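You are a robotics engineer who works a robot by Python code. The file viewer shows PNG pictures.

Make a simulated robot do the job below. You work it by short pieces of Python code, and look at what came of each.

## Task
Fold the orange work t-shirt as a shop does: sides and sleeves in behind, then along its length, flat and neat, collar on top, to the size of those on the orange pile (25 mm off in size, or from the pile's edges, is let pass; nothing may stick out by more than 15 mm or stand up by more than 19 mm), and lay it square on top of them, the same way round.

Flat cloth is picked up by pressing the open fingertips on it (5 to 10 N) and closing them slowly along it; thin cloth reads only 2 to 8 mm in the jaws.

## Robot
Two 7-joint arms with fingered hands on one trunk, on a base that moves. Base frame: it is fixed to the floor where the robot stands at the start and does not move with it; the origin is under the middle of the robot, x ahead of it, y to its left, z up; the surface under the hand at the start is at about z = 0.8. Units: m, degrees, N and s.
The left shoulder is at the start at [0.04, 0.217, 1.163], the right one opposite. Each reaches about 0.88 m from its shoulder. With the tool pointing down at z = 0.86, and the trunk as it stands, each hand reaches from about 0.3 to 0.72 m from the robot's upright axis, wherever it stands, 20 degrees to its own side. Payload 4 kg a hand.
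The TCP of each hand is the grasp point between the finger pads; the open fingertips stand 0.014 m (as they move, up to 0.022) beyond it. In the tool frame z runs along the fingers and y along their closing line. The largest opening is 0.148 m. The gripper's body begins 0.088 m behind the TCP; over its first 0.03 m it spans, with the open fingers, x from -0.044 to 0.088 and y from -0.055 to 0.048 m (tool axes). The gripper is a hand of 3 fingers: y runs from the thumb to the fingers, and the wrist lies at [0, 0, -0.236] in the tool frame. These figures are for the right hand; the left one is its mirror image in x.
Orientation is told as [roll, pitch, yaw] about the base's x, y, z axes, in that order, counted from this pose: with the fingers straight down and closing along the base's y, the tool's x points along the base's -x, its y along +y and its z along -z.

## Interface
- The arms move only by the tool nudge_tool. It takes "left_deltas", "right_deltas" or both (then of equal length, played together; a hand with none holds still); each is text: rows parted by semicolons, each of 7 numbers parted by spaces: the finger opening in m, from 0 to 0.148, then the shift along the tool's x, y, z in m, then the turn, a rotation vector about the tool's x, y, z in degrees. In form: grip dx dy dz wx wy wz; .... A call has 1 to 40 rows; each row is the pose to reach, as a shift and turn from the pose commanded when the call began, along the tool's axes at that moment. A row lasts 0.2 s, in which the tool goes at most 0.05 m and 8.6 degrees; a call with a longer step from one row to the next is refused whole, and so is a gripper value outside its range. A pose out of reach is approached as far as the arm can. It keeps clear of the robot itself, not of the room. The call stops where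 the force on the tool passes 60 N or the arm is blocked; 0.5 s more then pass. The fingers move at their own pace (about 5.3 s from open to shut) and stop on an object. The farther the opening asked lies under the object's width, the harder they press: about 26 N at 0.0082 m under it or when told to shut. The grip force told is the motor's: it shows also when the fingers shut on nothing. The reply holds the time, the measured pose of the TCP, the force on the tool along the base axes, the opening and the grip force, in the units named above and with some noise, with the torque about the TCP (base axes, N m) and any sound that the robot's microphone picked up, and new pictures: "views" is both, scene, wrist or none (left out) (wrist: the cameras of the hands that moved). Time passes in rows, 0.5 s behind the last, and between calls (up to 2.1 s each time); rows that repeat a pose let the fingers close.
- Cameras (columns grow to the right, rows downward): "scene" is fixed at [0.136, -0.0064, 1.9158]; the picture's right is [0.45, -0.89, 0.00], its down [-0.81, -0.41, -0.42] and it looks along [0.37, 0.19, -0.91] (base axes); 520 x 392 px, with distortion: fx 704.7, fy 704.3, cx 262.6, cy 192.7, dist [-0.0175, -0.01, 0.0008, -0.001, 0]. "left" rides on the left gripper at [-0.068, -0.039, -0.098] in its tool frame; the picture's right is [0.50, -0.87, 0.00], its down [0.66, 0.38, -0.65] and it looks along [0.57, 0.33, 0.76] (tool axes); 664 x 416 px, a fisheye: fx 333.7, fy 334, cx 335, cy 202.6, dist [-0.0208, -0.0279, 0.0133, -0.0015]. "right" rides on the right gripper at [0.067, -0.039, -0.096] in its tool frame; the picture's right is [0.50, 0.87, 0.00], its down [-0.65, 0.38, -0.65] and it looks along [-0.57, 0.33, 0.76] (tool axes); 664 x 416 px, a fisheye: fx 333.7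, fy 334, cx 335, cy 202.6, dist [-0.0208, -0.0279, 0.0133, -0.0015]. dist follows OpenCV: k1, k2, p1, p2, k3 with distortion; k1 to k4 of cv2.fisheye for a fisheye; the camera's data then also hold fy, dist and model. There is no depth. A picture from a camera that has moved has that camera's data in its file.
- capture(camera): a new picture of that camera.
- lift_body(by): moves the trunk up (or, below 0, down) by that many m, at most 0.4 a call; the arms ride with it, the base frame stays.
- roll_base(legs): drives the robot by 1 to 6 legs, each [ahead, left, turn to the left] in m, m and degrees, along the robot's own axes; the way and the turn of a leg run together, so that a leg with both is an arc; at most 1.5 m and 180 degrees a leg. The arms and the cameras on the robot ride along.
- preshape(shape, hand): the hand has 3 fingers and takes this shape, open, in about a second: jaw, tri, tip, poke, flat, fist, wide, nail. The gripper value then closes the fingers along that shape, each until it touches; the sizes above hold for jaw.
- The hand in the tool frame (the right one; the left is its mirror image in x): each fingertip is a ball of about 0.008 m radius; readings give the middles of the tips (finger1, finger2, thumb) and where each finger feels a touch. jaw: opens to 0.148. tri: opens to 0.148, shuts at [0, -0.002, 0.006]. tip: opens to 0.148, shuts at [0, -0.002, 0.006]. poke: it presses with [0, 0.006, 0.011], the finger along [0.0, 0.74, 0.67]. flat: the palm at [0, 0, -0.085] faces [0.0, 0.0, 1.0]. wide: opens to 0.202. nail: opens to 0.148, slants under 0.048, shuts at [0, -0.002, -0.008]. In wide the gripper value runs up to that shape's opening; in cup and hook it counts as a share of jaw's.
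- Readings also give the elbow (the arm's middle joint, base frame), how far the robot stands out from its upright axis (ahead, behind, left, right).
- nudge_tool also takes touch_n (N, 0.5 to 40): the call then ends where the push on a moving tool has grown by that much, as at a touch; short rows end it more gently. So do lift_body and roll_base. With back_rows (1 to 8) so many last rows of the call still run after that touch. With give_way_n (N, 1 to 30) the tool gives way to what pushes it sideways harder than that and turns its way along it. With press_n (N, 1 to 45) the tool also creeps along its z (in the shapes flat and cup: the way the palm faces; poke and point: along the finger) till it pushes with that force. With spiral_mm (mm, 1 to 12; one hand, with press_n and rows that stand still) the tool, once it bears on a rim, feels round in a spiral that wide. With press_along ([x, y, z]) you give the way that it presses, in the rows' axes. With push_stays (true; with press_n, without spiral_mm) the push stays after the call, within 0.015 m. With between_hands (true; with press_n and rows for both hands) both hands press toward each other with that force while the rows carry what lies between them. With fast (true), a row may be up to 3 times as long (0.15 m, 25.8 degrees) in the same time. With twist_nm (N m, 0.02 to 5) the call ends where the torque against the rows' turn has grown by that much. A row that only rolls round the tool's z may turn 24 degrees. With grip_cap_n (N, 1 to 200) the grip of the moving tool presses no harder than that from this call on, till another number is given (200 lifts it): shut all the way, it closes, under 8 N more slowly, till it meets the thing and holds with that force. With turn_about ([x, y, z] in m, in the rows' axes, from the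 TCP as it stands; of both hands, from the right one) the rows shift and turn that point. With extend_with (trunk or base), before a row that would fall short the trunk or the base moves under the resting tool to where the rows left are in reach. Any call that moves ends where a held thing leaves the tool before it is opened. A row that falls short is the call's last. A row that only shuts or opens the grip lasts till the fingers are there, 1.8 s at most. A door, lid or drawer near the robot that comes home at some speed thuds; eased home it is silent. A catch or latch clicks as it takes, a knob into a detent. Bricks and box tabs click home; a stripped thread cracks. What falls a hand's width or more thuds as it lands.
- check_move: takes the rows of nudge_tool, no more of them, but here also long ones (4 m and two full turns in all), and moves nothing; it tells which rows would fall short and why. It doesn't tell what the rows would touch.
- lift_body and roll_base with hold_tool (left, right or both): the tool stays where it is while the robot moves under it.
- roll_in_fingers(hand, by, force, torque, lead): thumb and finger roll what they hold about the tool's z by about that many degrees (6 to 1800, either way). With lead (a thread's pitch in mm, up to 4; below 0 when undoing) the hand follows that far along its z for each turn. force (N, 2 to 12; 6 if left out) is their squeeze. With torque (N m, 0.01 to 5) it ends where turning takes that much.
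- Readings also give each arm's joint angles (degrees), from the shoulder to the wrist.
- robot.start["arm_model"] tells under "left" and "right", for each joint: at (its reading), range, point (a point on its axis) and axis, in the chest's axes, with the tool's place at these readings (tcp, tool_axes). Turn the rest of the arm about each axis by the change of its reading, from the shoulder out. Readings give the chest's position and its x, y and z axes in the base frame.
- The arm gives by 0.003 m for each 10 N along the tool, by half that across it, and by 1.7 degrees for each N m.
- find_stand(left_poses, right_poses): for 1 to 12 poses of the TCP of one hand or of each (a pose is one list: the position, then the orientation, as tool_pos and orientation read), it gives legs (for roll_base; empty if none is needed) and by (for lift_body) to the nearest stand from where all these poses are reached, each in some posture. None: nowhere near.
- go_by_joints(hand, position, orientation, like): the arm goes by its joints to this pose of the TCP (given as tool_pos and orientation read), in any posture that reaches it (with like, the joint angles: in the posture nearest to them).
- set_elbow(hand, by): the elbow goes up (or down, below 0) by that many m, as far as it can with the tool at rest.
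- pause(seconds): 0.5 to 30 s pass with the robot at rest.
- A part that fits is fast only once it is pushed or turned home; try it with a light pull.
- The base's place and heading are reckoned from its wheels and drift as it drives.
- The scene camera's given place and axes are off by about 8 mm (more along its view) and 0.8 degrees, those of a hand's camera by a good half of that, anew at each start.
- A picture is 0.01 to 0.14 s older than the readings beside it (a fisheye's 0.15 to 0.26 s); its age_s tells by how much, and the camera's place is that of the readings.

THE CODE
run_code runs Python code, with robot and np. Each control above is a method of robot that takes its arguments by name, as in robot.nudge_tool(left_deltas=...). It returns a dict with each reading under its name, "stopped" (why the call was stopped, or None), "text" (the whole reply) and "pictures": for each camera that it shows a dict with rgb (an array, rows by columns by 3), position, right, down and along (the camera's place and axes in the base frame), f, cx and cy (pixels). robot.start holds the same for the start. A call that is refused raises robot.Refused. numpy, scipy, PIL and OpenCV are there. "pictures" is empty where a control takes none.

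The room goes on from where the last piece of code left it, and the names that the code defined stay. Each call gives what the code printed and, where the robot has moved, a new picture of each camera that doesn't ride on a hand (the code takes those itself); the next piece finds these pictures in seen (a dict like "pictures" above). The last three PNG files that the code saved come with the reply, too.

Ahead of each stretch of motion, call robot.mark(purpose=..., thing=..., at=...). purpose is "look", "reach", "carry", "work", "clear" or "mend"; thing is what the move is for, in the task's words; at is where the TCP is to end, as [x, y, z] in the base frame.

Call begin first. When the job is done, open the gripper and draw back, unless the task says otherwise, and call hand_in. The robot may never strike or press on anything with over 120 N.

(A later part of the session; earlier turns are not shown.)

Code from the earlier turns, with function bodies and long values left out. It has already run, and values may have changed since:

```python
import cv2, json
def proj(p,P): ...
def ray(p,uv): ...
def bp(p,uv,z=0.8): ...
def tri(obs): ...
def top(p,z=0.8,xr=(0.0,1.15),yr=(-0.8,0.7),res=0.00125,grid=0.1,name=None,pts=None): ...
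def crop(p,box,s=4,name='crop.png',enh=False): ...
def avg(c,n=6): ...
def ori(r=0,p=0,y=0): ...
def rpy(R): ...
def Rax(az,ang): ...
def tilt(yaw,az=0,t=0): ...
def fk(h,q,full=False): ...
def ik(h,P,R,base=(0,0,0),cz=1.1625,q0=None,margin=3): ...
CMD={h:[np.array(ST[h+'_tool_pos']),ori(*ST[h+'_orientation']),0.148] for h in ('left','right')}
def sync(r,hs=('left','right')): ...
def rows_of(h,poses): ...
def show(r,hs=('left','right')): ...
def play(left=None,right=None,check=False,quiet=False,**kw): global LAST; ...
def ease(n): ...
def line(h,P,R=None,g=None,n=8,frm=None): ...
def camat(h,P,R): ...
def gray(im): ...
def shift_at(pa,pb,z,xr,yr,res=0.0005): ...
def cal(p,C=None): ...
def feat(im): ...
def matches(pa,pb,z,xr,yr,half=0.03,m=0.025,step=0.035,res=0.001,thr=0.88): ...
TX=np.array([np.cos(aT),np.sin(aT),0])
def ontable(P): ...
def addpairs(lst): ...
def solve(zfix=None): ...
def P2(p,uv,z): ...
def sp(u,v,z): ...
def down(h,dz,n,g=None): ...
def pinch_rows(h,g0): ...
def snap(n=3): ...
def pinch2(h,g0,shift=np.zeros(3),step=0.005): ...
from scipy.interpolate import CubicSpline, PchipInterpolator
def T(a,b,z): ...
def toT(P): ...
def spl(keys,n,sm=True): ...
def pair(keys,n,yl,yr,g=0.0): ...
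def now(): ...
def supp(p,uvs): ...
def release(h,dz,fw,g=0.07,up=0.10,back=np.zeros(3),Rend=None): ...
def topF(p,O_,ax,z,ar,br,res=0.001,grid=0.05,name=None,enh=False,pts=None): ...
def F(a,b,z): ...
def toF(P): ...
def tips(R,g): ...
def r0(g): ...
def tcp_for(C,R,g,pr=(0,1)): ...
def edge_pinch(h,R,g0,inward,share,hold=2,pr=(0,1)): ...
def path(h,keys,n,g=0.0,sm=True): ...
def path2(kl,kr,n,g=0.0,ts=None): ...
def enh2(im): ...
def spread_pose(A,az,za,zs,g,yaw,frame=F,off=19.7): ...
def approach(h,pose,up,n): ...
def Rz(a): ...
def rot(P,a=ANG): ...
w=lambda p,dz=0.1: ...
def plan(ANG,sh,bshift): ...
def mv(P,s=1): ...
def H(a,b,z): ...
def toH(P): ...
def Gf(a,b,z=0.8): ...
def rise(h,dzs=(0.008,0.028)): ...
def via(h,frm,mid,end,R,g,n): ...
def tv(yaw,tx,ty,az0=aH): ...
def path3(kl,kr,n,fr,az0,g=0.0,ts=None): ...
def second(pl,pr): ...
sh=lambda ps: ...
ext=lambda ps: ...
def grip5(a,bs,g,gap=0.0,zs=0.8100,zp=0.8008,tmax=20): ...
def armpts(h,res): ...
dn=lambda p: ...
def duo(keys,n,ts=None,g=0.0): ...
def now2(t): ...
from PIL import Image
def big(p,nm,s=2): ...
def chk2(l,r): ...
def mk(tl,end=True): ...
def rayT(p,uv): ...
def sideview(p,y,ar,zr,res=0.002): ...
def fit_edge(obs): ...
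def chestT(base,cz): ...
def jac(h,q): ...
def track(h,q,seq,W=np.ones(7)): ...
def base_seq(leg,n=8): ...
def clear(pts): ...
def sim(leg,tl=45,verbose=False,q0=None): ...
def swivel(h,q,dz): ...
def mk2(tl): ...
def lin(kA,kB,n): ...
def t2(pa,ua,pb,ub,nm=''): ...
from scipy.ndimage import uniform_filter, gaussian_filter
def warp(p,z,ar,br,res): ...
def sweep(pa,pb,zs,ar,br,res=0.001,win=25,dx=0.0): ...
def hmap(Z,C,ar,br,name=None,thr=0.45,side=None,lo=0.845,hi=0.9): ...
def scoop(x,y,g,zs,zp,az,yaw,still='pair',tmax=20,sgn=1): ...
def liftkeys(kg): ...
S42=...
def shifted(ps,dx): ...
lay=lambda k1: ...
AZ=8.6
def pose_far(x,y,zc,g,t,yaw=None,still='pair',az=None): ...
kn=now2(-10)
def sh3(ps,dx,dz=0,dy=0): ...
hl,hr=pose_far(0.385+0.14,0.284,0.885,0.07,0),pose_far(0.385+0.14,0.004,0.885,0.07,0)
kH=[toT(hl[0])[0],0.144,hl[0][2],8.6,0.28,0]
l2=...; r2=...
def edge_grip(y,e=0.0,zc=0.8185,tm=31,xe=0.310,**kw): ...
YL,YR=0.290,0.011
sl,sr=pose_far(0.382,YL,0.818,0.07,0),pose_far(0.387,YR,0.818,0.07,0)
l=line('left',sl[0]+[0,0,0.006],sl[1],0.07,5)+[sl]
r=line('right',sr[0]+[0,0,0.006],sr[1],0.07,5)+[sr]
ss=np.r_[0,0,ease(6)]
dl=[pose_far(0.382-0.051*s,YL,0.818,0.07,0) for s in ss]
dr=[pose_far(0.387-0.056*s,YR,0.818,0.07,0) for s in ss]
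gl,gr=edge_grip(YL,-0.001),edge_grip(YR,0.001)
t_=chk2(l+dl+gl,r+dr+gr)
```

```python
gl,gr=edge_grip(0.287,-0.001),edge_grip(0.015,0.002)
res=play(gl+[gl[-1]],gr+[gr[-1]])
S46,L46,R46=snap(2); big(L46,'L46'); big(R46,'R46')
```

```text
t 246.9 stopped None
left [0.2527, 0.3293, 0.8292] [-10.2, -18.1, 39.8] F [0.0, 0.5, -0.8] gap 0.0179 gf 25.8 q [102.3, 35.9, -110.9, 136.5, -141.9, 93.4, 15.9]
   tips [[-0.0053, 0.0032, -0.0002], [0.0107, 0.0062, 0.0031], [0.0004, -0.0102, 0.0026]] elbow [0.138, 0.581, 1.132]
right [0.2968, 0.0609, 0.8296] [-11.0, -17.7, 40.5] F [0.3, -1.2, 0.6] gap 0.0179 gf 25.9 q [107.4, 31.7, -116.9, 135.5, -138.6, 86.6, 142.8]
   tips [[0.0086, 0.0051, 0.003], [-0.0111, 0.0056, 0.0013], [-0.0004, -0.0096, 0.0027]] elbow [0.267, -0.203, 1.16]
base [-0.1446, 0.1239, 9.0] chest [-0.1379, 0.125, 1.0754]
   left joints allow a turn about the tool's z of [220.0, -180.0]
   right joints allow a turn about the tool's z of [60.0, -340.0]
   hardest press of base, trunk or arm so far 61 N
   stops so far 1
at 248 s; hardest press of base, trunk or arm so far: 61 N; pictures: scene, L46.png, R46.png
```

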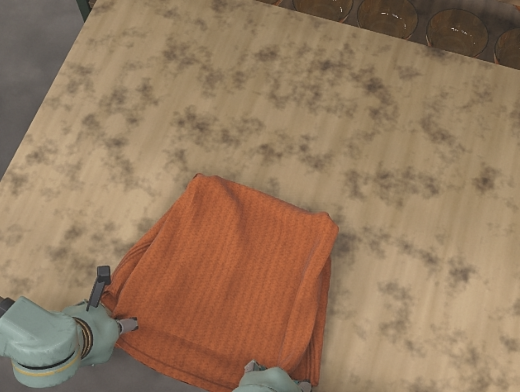

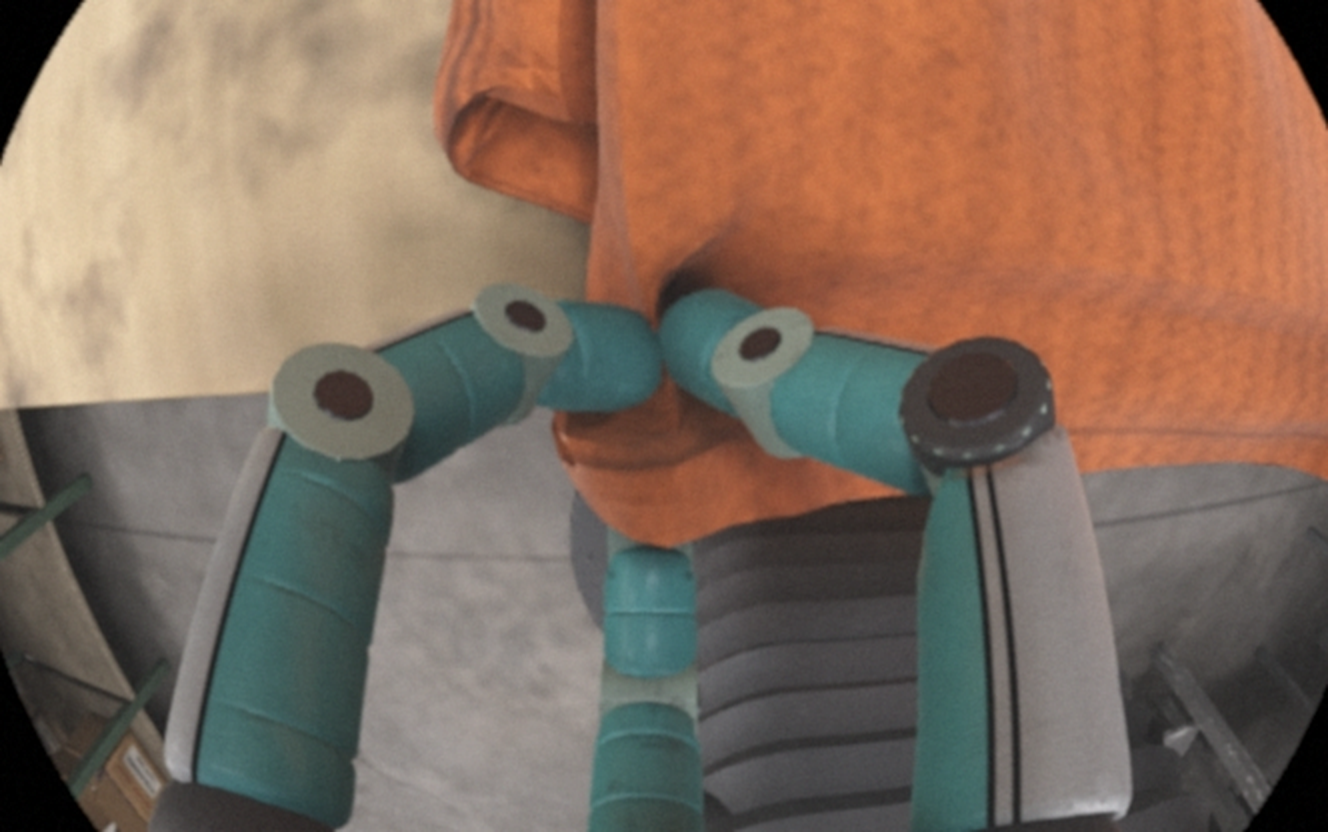

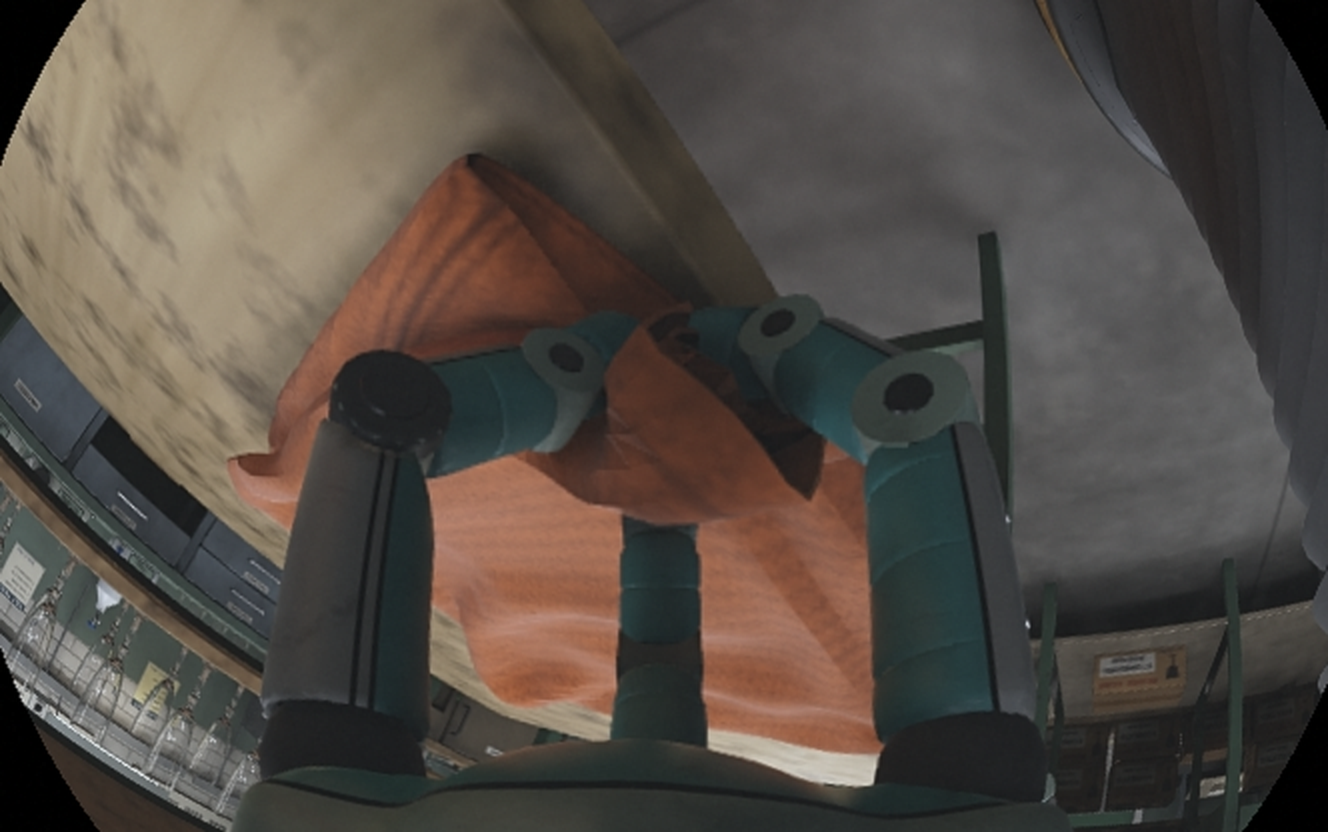

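```python
CMD['left'][2]=CMD['right'][2]=0.0
kn=now2(21); print(np.round(kn,3))
l,r=duo([kn,[0.315,0.151,0.885,8.7,0.27,16],[0.365,0.15,0.975,8.7,0.268,10],[0.455,0.148,1.055,8.7,0.265,4]],13)
t_=chk2(l,r); print(t_)
if 'every row is in reach' in t_:
    robot.mark(purpose='mend',thing='orange work t-shirt: hem half opened to reach the side folds',at=[float(x) for x in T(0.70,0.015,0.83)])
    res=play(l,r)
    S47,L47,R47=snap(2)
    if not res['stopped'] and min(res['left_finger_gap'],res['right_finger_gap'])>0.004:
        res=robot.roll_base(legs=[[0.17,0,0]]); sync(res); print(res['stopped'],'base T',toT(np.array([*res['robot x, y, heading'][:2],0])).round(3),res['robot x, y, heading'],np.round(now2(4),3))
    S48,L48,R48=snap(4); big(L48,'L48'); big(R48,'R48'); big(S48,'S48')
```

```text
[ 0.302  0.151  0.831  9.332  0.272 21.   ]
every row is in reach
t 253.4 stopped None
left [0.4085, 0.3445, 1.0521] [-1.6, -3.6, 38.4] F [-0.3, 0.4, -1.3] gap 0.0179 gf 26.4 q [121.4, 19.6, -108.0, 69.4, -100.4, 112.5, -51.2]
   tips [[-0.0058, 0.0019, 0.0002], [0.0107, 0.0062, 0.0031], [-0.0002, -0.0104, 0.0028]] elbow [0.152, 0.486, 1.253]
right [0.4478, 0.0856, 1.053] [-2.2, -3.3, 38.9] F [0.4, 0.1, -0.7] gap 0.0174 gf 25.7 q [124.0, 18.5, -113.1, 69.7, -94.3, 108.3, 70.4]
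   tips [[0.0086, 0.0051, 0.003], [-0.0091, 0.0042, 0.0019], [-0.0002, -0.0093, 0.0036]] elbow [0.242, -0.126, 1.266]
base [-0.1446, 0.1239, 9.0] chest [-0.137, 0.1251, 1.0761]
   left joints allow a turn about the tool's z of [120.0, -230.0]
   right joints allow a turn about the tool's z of [100.0, -240.0]
   hardest press of base, trunk or arm so far 61 N
   stops so far 1
None base T [0.049 0.146 0.   ] [0.0263, 0.1519, 9.2] [0.625 0.151 1.053 8.868 0.261 4.   ]
at 256 s; hardest press of base, trunk or arm so far: 61 N; pictures: scene, L48.png, R48.png, S48.png
```

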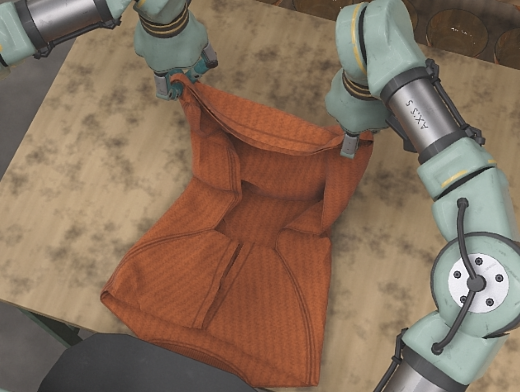

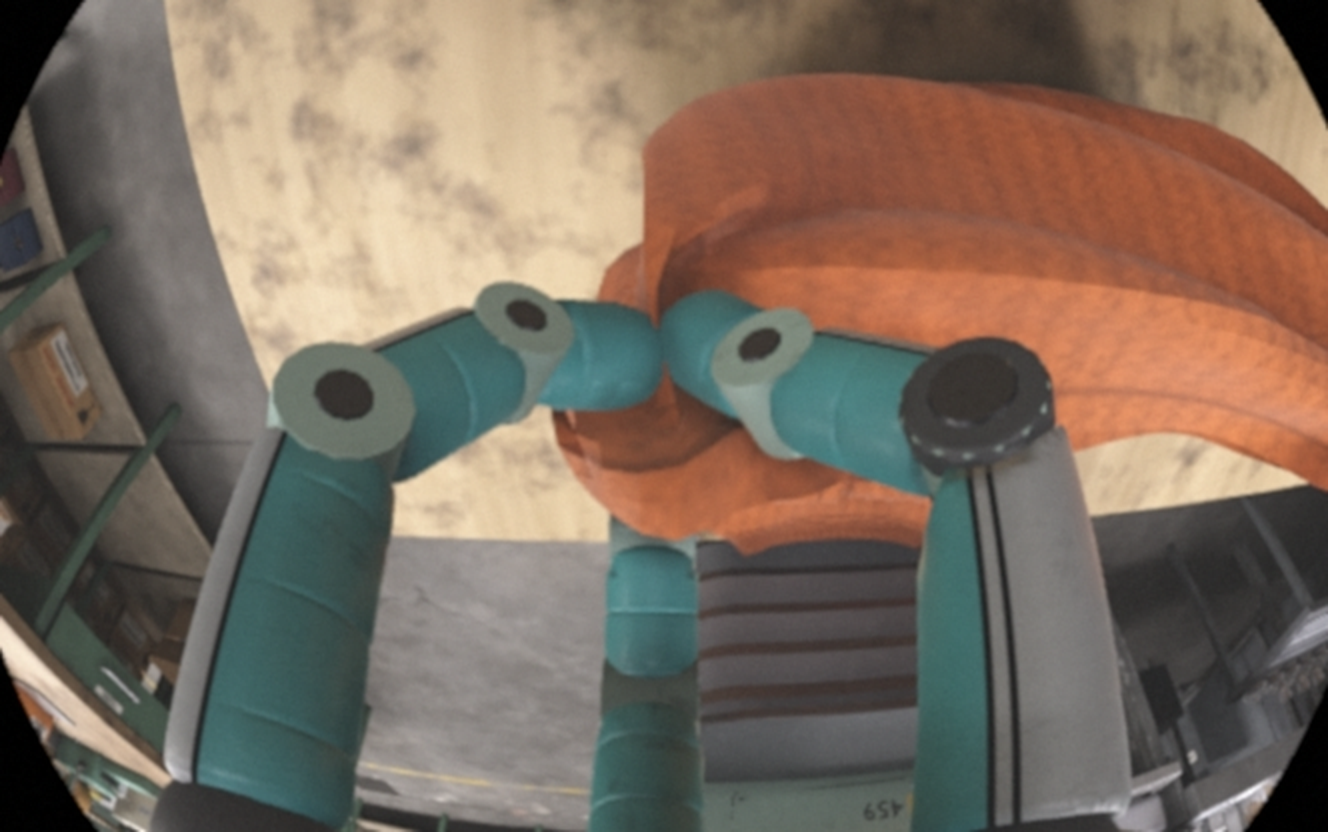

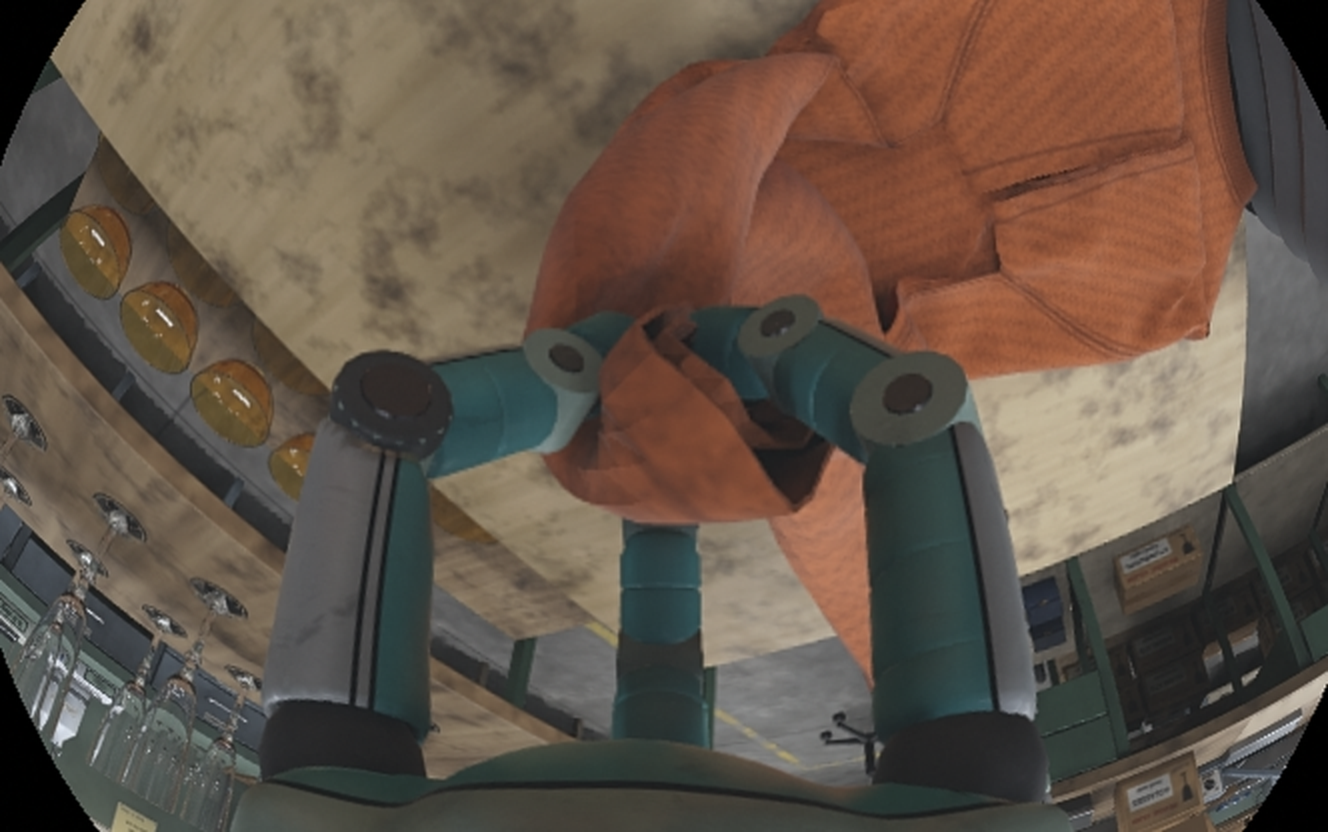

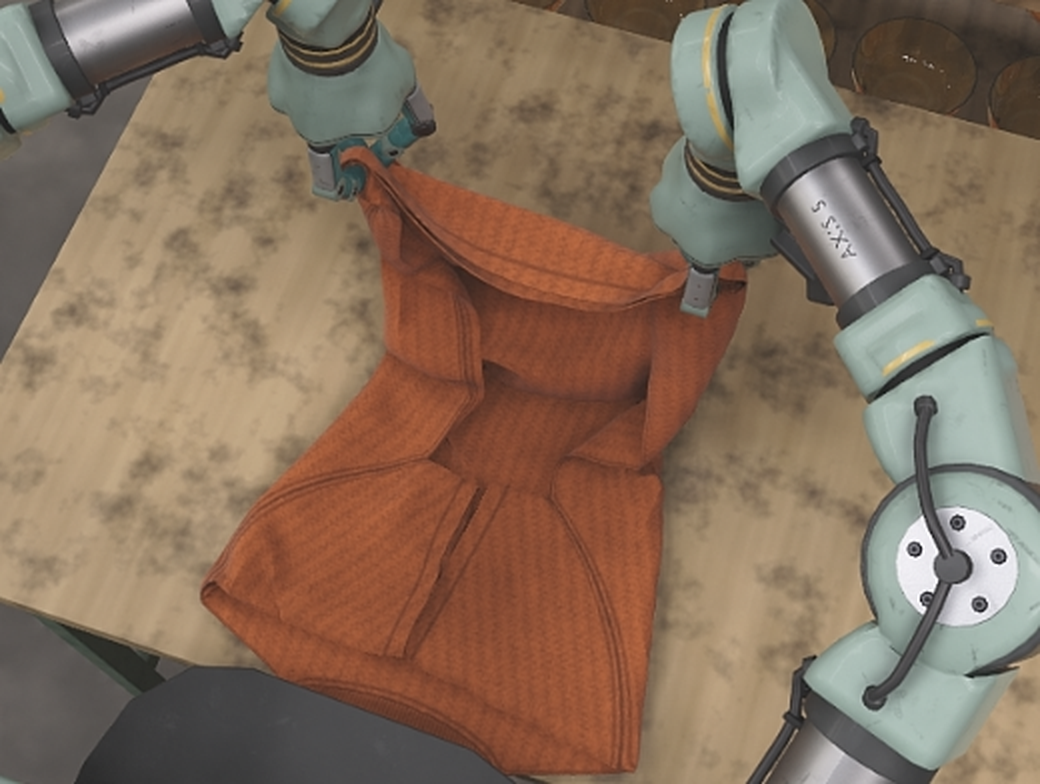

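```python
S48=avg('scene',8); S48['cam']='scene'
a_=topF(S48,(0,0),8.7,0.806,(0.24,0.66),(-0.08,0.38),0.0005,0.05,enh=True); b_=topF(R48,(0,0),8.7,0.806,(0.24,0.66),(-0.08,0.38),0.0005,0.05,enh=True)
Image.fromarray(np.hstack([a_,b_])).save('t48.png')
```

```text
at 256 s; hardest press of base, trunk or arm so far: 61 N; pictures: t48.png
```

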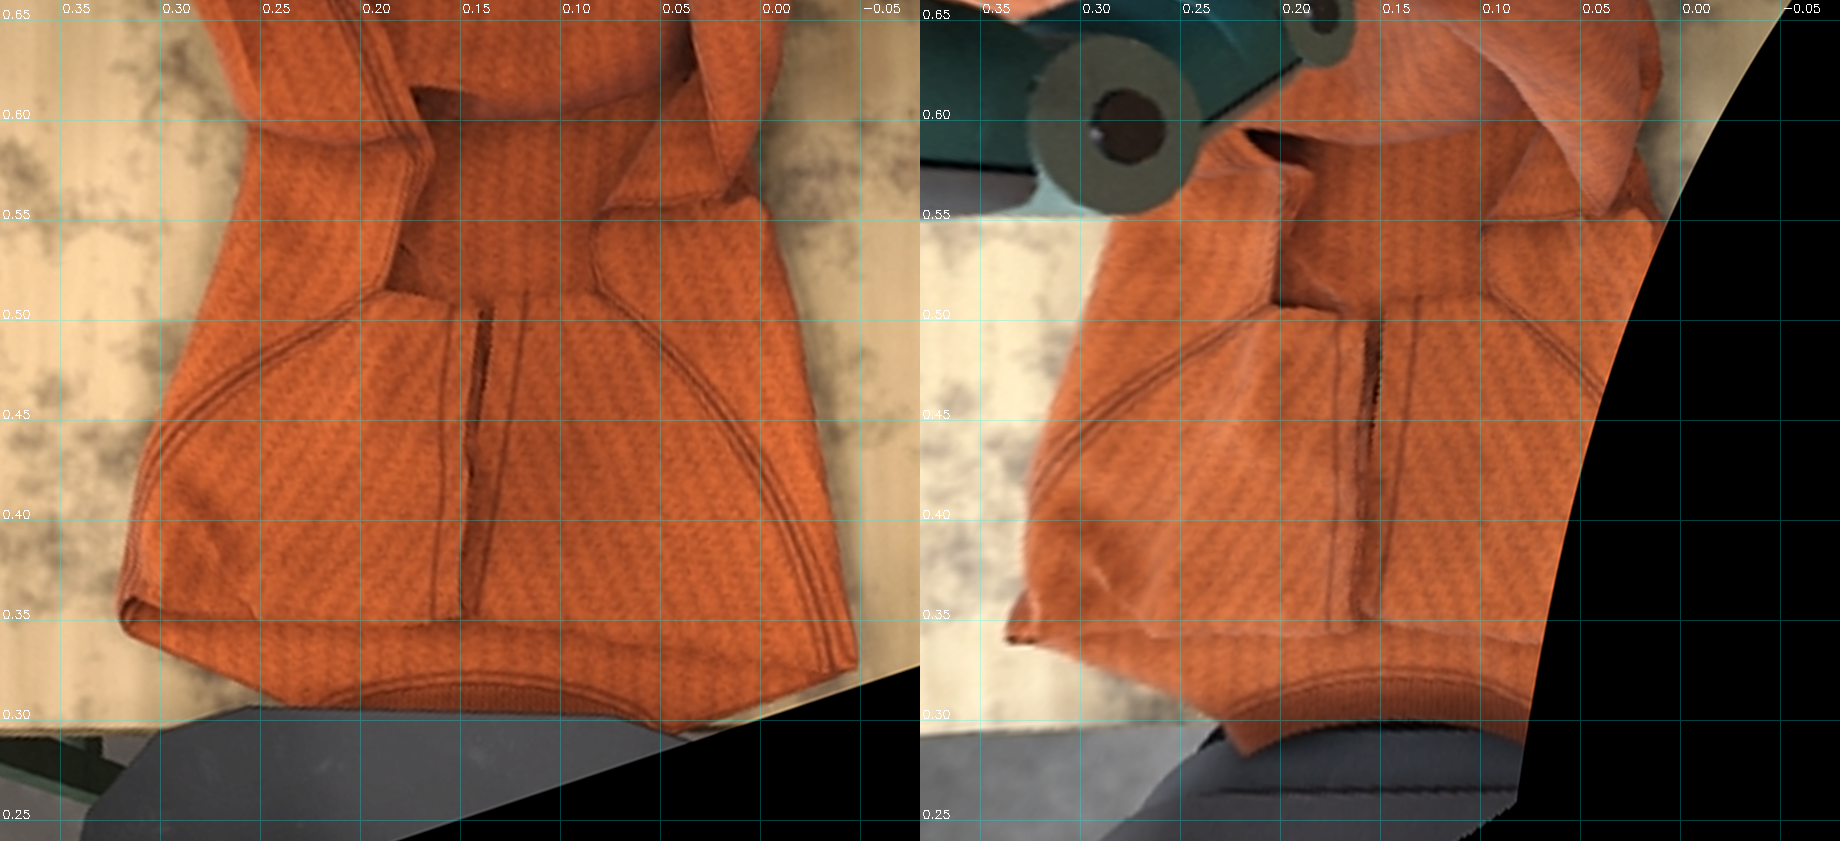

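```python
CMD['left'][2]=CMD['right'][2]=0.0
kn=now2(4)
kL=[0.722,0.151,0.828,8.8,0.274,5]
l,r=duo([kn,[0.685,0.151,0.985,8.8,0.268,4],[0.712,0.151,0.90,8.8,0.272,5],kL],11)
def pose_near(x,y,zc,g,t,yaw=None,az=None,near='single'):
    "pose with the near fingertip(s)' centre at T(x,y,zc)"
    az=AZ if az is None else az; yaw=az+30 if yaw is None else yaw
    R=tilt(yaw,az,t); tp=tips(R,max(g,0.012)); o=np.argsort(tp@(Rz(az)@[1.,0,0])); C=tp[o[0]] if near=='single' else tp[o[:2]].mean(0)
    return (T(x,y,zc)-C,R,float(g))
ks=np.array([[0.709,0.821,0.018,5],[0.712,0.820,0.036,12],[0.730,0.8185,0.052,19],[0.765,0.818,0.060,27],[0.785,0.820,0.060,31],[0.785,0.85,0.060,30],[0.77,0.885,0.060,26]])
kk=PchipInterpolator([0,3.5,7,11,13.5,16,19],ks)(np.arange(1,20))
pl_=[pose_near(x,0.288,z,g_,t) for x,z,g_,t in kk]; pr_=[pose_near(x,0.014,z,g_,t) for x,z,g_,t in kk]
t_=chk2(l+pl_,r+pr_); print(t_)
if 'every row is in reach' in t_:
    res=play(l+pl_,r+pr_)
    S49,L49,R49=snap(4); big(L49,'L49'); big(R49,'R49'); big(S49,'S49')
```

```text
every row is in reach
t 263.7 stopped None
left [0.7492, 0.4065, 0.9063] [-13.6, -22.2, 41.3] F [0.1, 1.1, -0.6] gap 0.058 gf 0.1 q [99.9, 12.8, -105.7, 48.3, -111.0, 76.8, -44.4]
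   tips [[-0.0314, 0.0182, 0.0053], [0.0323, 0.0188, 0.0064], [-0.0002, -0.0382, 0.0064]] elbow [0.377, 0.48, 1.131]
right [0.7906, 0.1347, 0.9073] [-13.9, -22.3, 41.4] F [-0.6, -2.3, 0.6] gap 0.0577 gf 0.0 q [101.9, 12.3, -110.8, 49.5, -106.5, 74.1, 78.5]
   tips [[0.0333, 0.0186, 0.0055], [-0.0321, 0.0199, 0.006], [-0.0007, -0.0373, 0.006]] elbow [0.459, -0.05, 1.141]
base [0.0262, 0.1519, 9.2] chest [0.0315, 0.1523, 1.0761]
   left joints allow a turn about the tool's z of [120.0, -230.0]
   right joints allow a turn about the tool's z of [100.0, -250.0]
   hardest press of base, trunk or arm so far 61 N
   stops so far 1
at 264 s; hardest press of base, trunk or arm so far: 61 N; pictures: scene, L49.png, R49.png, S49.png
```

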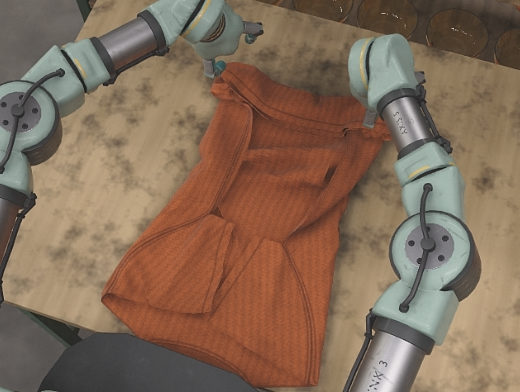

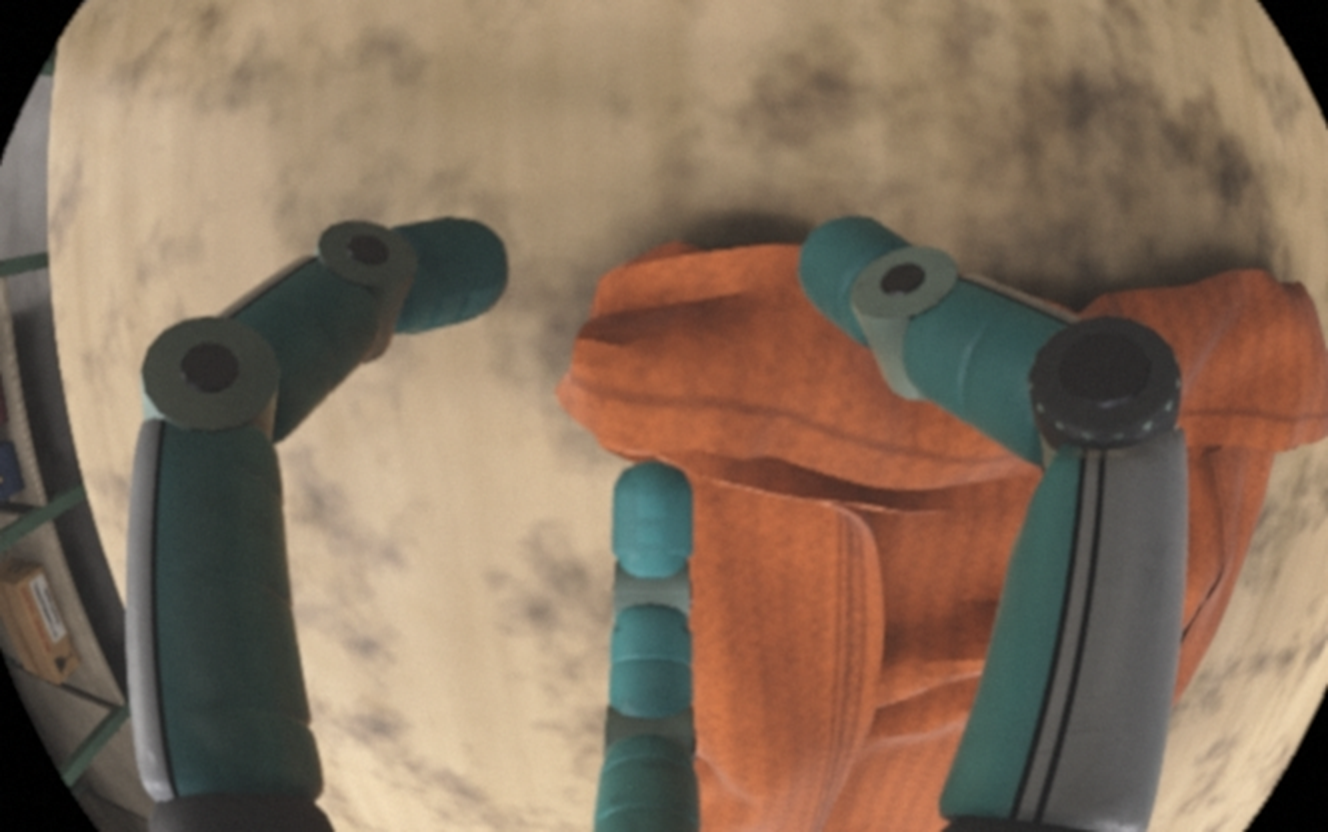

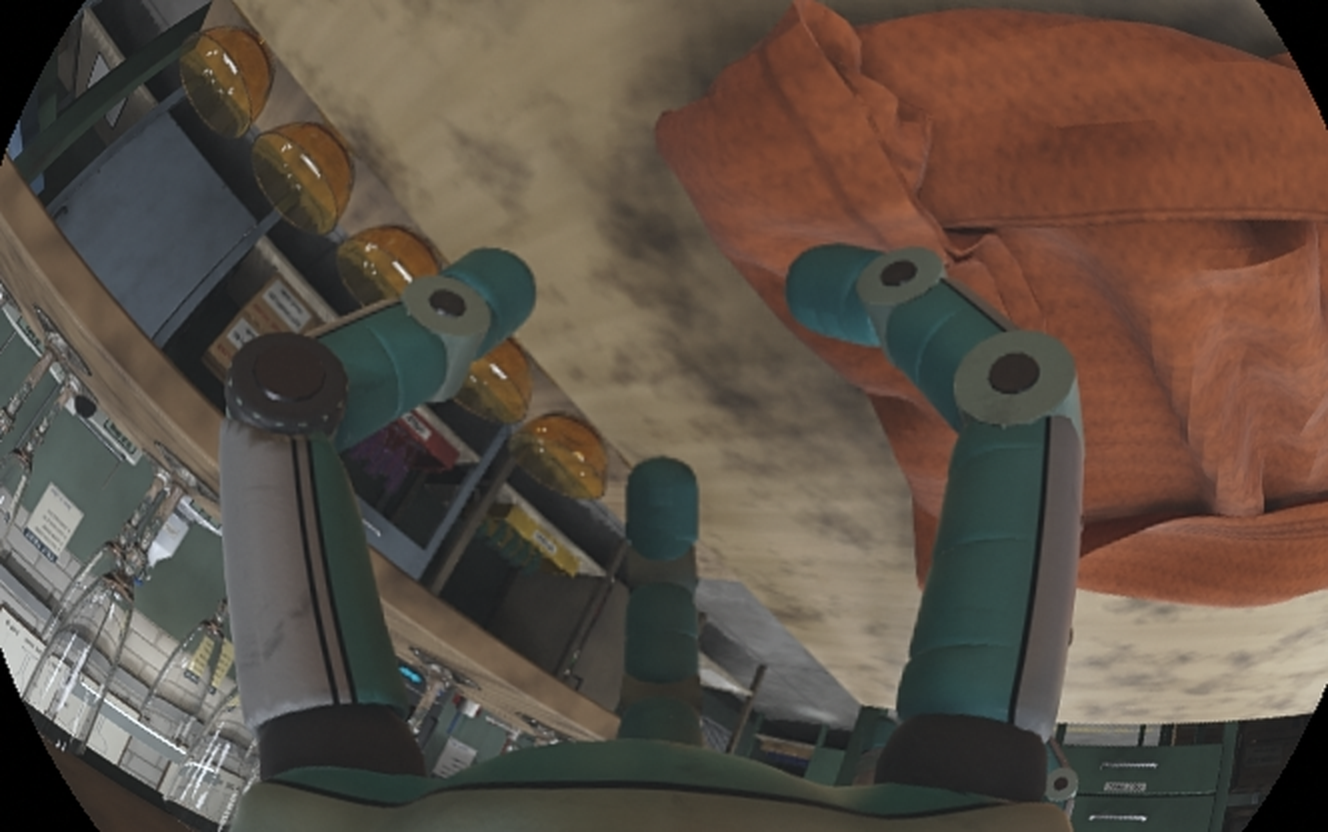

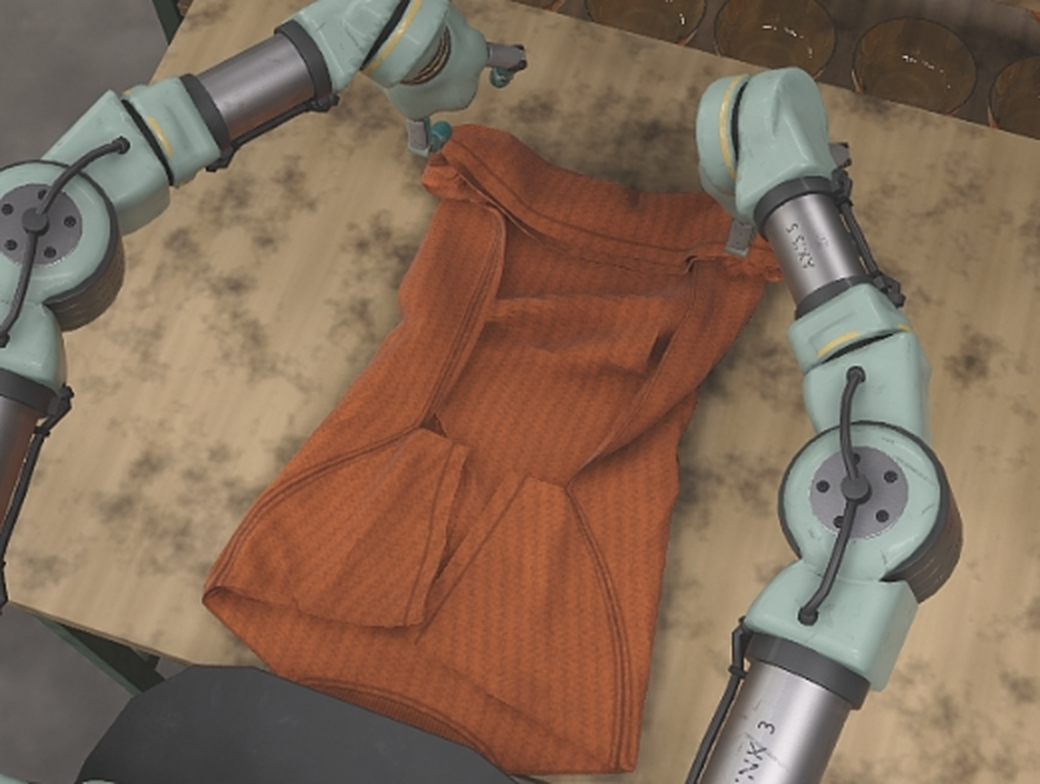

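```python
S49=avg('scene',8); S49['cam']='scene'
topF(S49,(0,0),8.7,0.808,(0.26,0.88),(-0.10,0.38),0.0005,0.05,enh=True,name='t49.png');
# offset of the scene camera's frame from the hand frame, by the table's grain
def offset(ph,ps,ar,br,z=0.8):
    A=topF(ph,(0,0),8.7,z,ar,br,0.001,0).astype(np.float32).mean(-1); m=0.03
    Bm=topF(ps,(0,0),8.7,z,(ar[0]-m,ar[1]+m),(br[0]-m,br[1]+m),0.001,0).astype(np.float32).mean(-1)
    f=lambda x:gaussian_filter(x,2)-gaussian_filter(x,14)
    c=cv2.matchTemplate(f(Bm),f(A),cv2.TM_CCOEFF_NORMED); i,j=np.unravel_index(c.argmax(),c.shape)
    return round((i-30)*0.001,3),round((j-30)*0.001,3),round(float(c.max()),2)
print('hand minus scene',offset(L49,S42,(0.85,0.91),(0.15,0.42)),offset(R49,S42,(0.86,0.97),(-0.02,0.10)),offset(L48,S42,(0.62,0.72),(0.34,0.5)))
```

```text
hand minus scene (np.float64(-0.007), np.float64(0.027), 0.58) (np.float64(-0.003), np.float64(0.024), 0.63) (np.float64(0.029), np.float64(0.01), 0.27)
at 264 s; hardest press of base, trunk or arm so far: 61 N; pictures: t49.png
```

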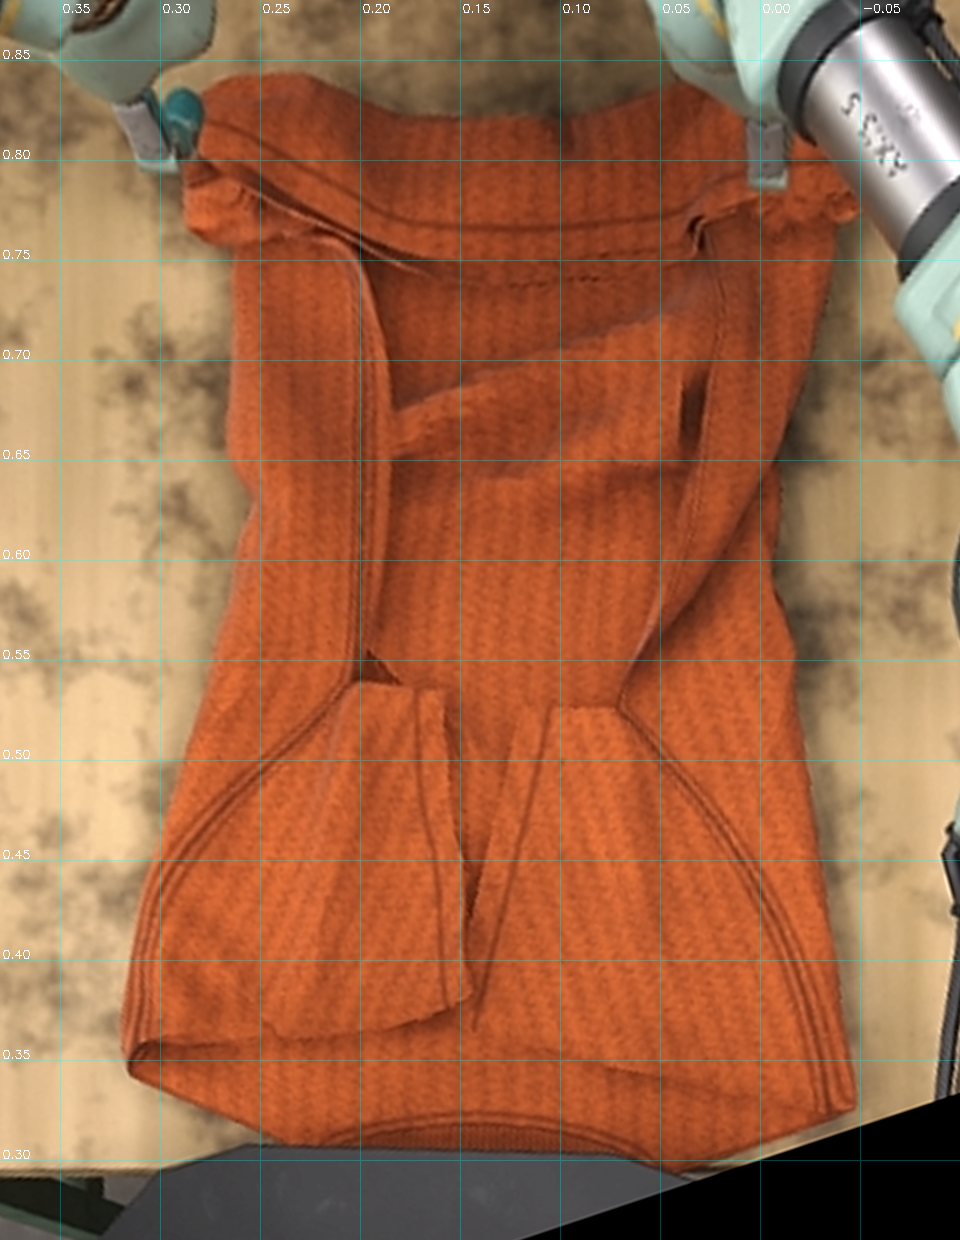

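```python
def Hs(x,y,z): return T(x-0.003,y+0.012+0.022*(x-0.3),z)   # scene frame -> hand frame
TIP0=np.array([[.866,.5,0],[-.866,.5,0],[0,-1,0]])
def pose2(A,B,i,j,lift):
    "fingertip i at A, fingertip j at B (ball centres); the third is swung up by lift degrees about their line"
    A,B=np.array(A),np.array(B); d=np.linalg.norm(B-A); r_=d/np.sqrt(3); k=3-i-j
    e1=(TIP0[j]-TIP0[i])/np.sqrt(3); e2=TIP0[k]/np.linalg.norm(TIP0[k]); e3=np.cross(e1,e2)
    w1=(B-A)/d; hz=np.cross([0,0,1.],w1); hz/=np.linalg.norm(hz); up=np.cross(w1,hz)
    if np.cross(w1,hz)[2]*e3[2]>0: hz=-hz      # the tool's z must point down
    w2=hz*np.cos(np.radians(lift))+up*np.sin(np.radians(lift)); w3=np.cross(w1,w2)
    R=np.stack([w1,w2,w3],1)@np.stack([e1,e2,e3],1).T
    return (A-R@(TIP0[i]*r_+[0,0,0.006]),R,float(np.clip((r_-0.0085)/0.497,0,0.148)))
s0=pose2(Hs(0.338,0.110,0.811),Hs(0.372,0.135,0.8138),0,1,12); s1=pose2(Hs(0.338,0.110,0.811),Hs(0.430,0.208,0.8138),0,1,12)
for s_ in (s0,s1): print(toT(s_[0]).round(3),round(s_[2],3),[toT(s_[0]+t_).round(3).tolist() for t_ in tips(s_[1],s_[2])],s_[1][:,2].round(2))
DX=-0.11
hl=(Hs(0.385,0.185,0.885),tilt(AZ+30,AZ,6),0.045); hr=(Hs(0.385,-0.03,0.90),s0[1],s0[2])
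sh=lambda p:(p[0]-T(DX,0,0),p[1],p[2])
l=via('left',CMD['left'],(CMD['left'][0]+sh(hl)[0])/2+[0,0,0.015],*sh(hl),12); r=via('right',CMD['right'],(CMD['right'][0]+sh(hr)[0])/2+[0,0,0.015],*sh(hr),12)
away=sh((Hs(0.44,0.38,0.93),tilt(AZ+30,AZ-90,15),0.0))
t_=chk2(l+[sh((hl[0]-[0,0,0.07],hl[1],0.0)),away,away,away],r+[r[-1],r[-1],sh(s0),sh(s1)]); print(t_)
if 'every row is in reach' in t_:
    robot.mark(purpose='mend',thing='orange work t-shirt: reach for the left sleeve',at=[float(x) for x in hl[0]])
    res=play(l,r,quiet=True)
    res=robot.roll_base(legs=[[DX,0,0]]); sync(res); show(res)
    S50,L50,R50=snap(4); big(L50,'L50'); big(R50,'R50')
    a_=topF(S50,(0,0),8.7,0.806,(0.26,0.58),(-0.06,0.36),0.0007,0.05,enh=True); b_=topF(L50,(0,0),8.7,0.806,(0.26,0.58),(-0.06,0.36),0.0007,0.05); c_=topF(R50,(0,0),8.7,0.806,(0.26,0.58),(-0.06,0.36),0.0007,0.05,enh=True)
    Image.fromarray(np.hstack([a_,b_,c_])).save('t50.png')
```

```text
[0.358 0.127 0.821] 0.033 [[0.335, 0.123, 0.811], [0.369, 0.149, 0.814], [0.373, 0.107, 0.82]] [ 0.19 -0.1  -0.98]
[0.408 0.147 0.826] 0.141 [[0.335, 0.123, 0.811], [0.427, 0.223, 0.814], [0.465, 0.095, 0.837]] [ 0.18 -0.1  -0.98]
every row is in reach
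t 269.7 stopped None
left [0.3493, 0.2541, 0.8843] [-3.0, -5.1, 38.8] F [-0.4, 0.7, -0.5] gap 0.0451 gf 0.0 q [107.3, 21.4, -103.4, 112.8, -111.5, 92.4, 1.6]
   tips [[-0.0261, 0.0152, 0.0064], [0.0252, 0.0151, 0.0054], [0.0001, -0.0298, 0.006]] elbow [0.239, 0.513, 1.175]
right [0.3819, 0.0419, 0.8994] [-11.9, -3.7, 45.9] F [0.0, -1.1, 0.5] gap 0.0325 gf 0.0 q [118.8, 32.5, -116.2, 122.4, -112.2, 90.2, 111.8]
   tips [[0.0216, 0.0123, 0.0055], [-0.0206, 0.012, 0.0062], [0.0, -0.0244, 0.006]] elbow [0.304, -0.199, 1.221]
base [-0.0801, 0.1348, 9.1] chest [-0.0766, 0.1348, 1.0767]
   hardest press of base, trunk or arm so far 61 N
   stops so far 1
at 270 s; hardest press of base, trunk or arm so far: 61 N; pictures: scene, L50.png, R50.png, t50.png
```

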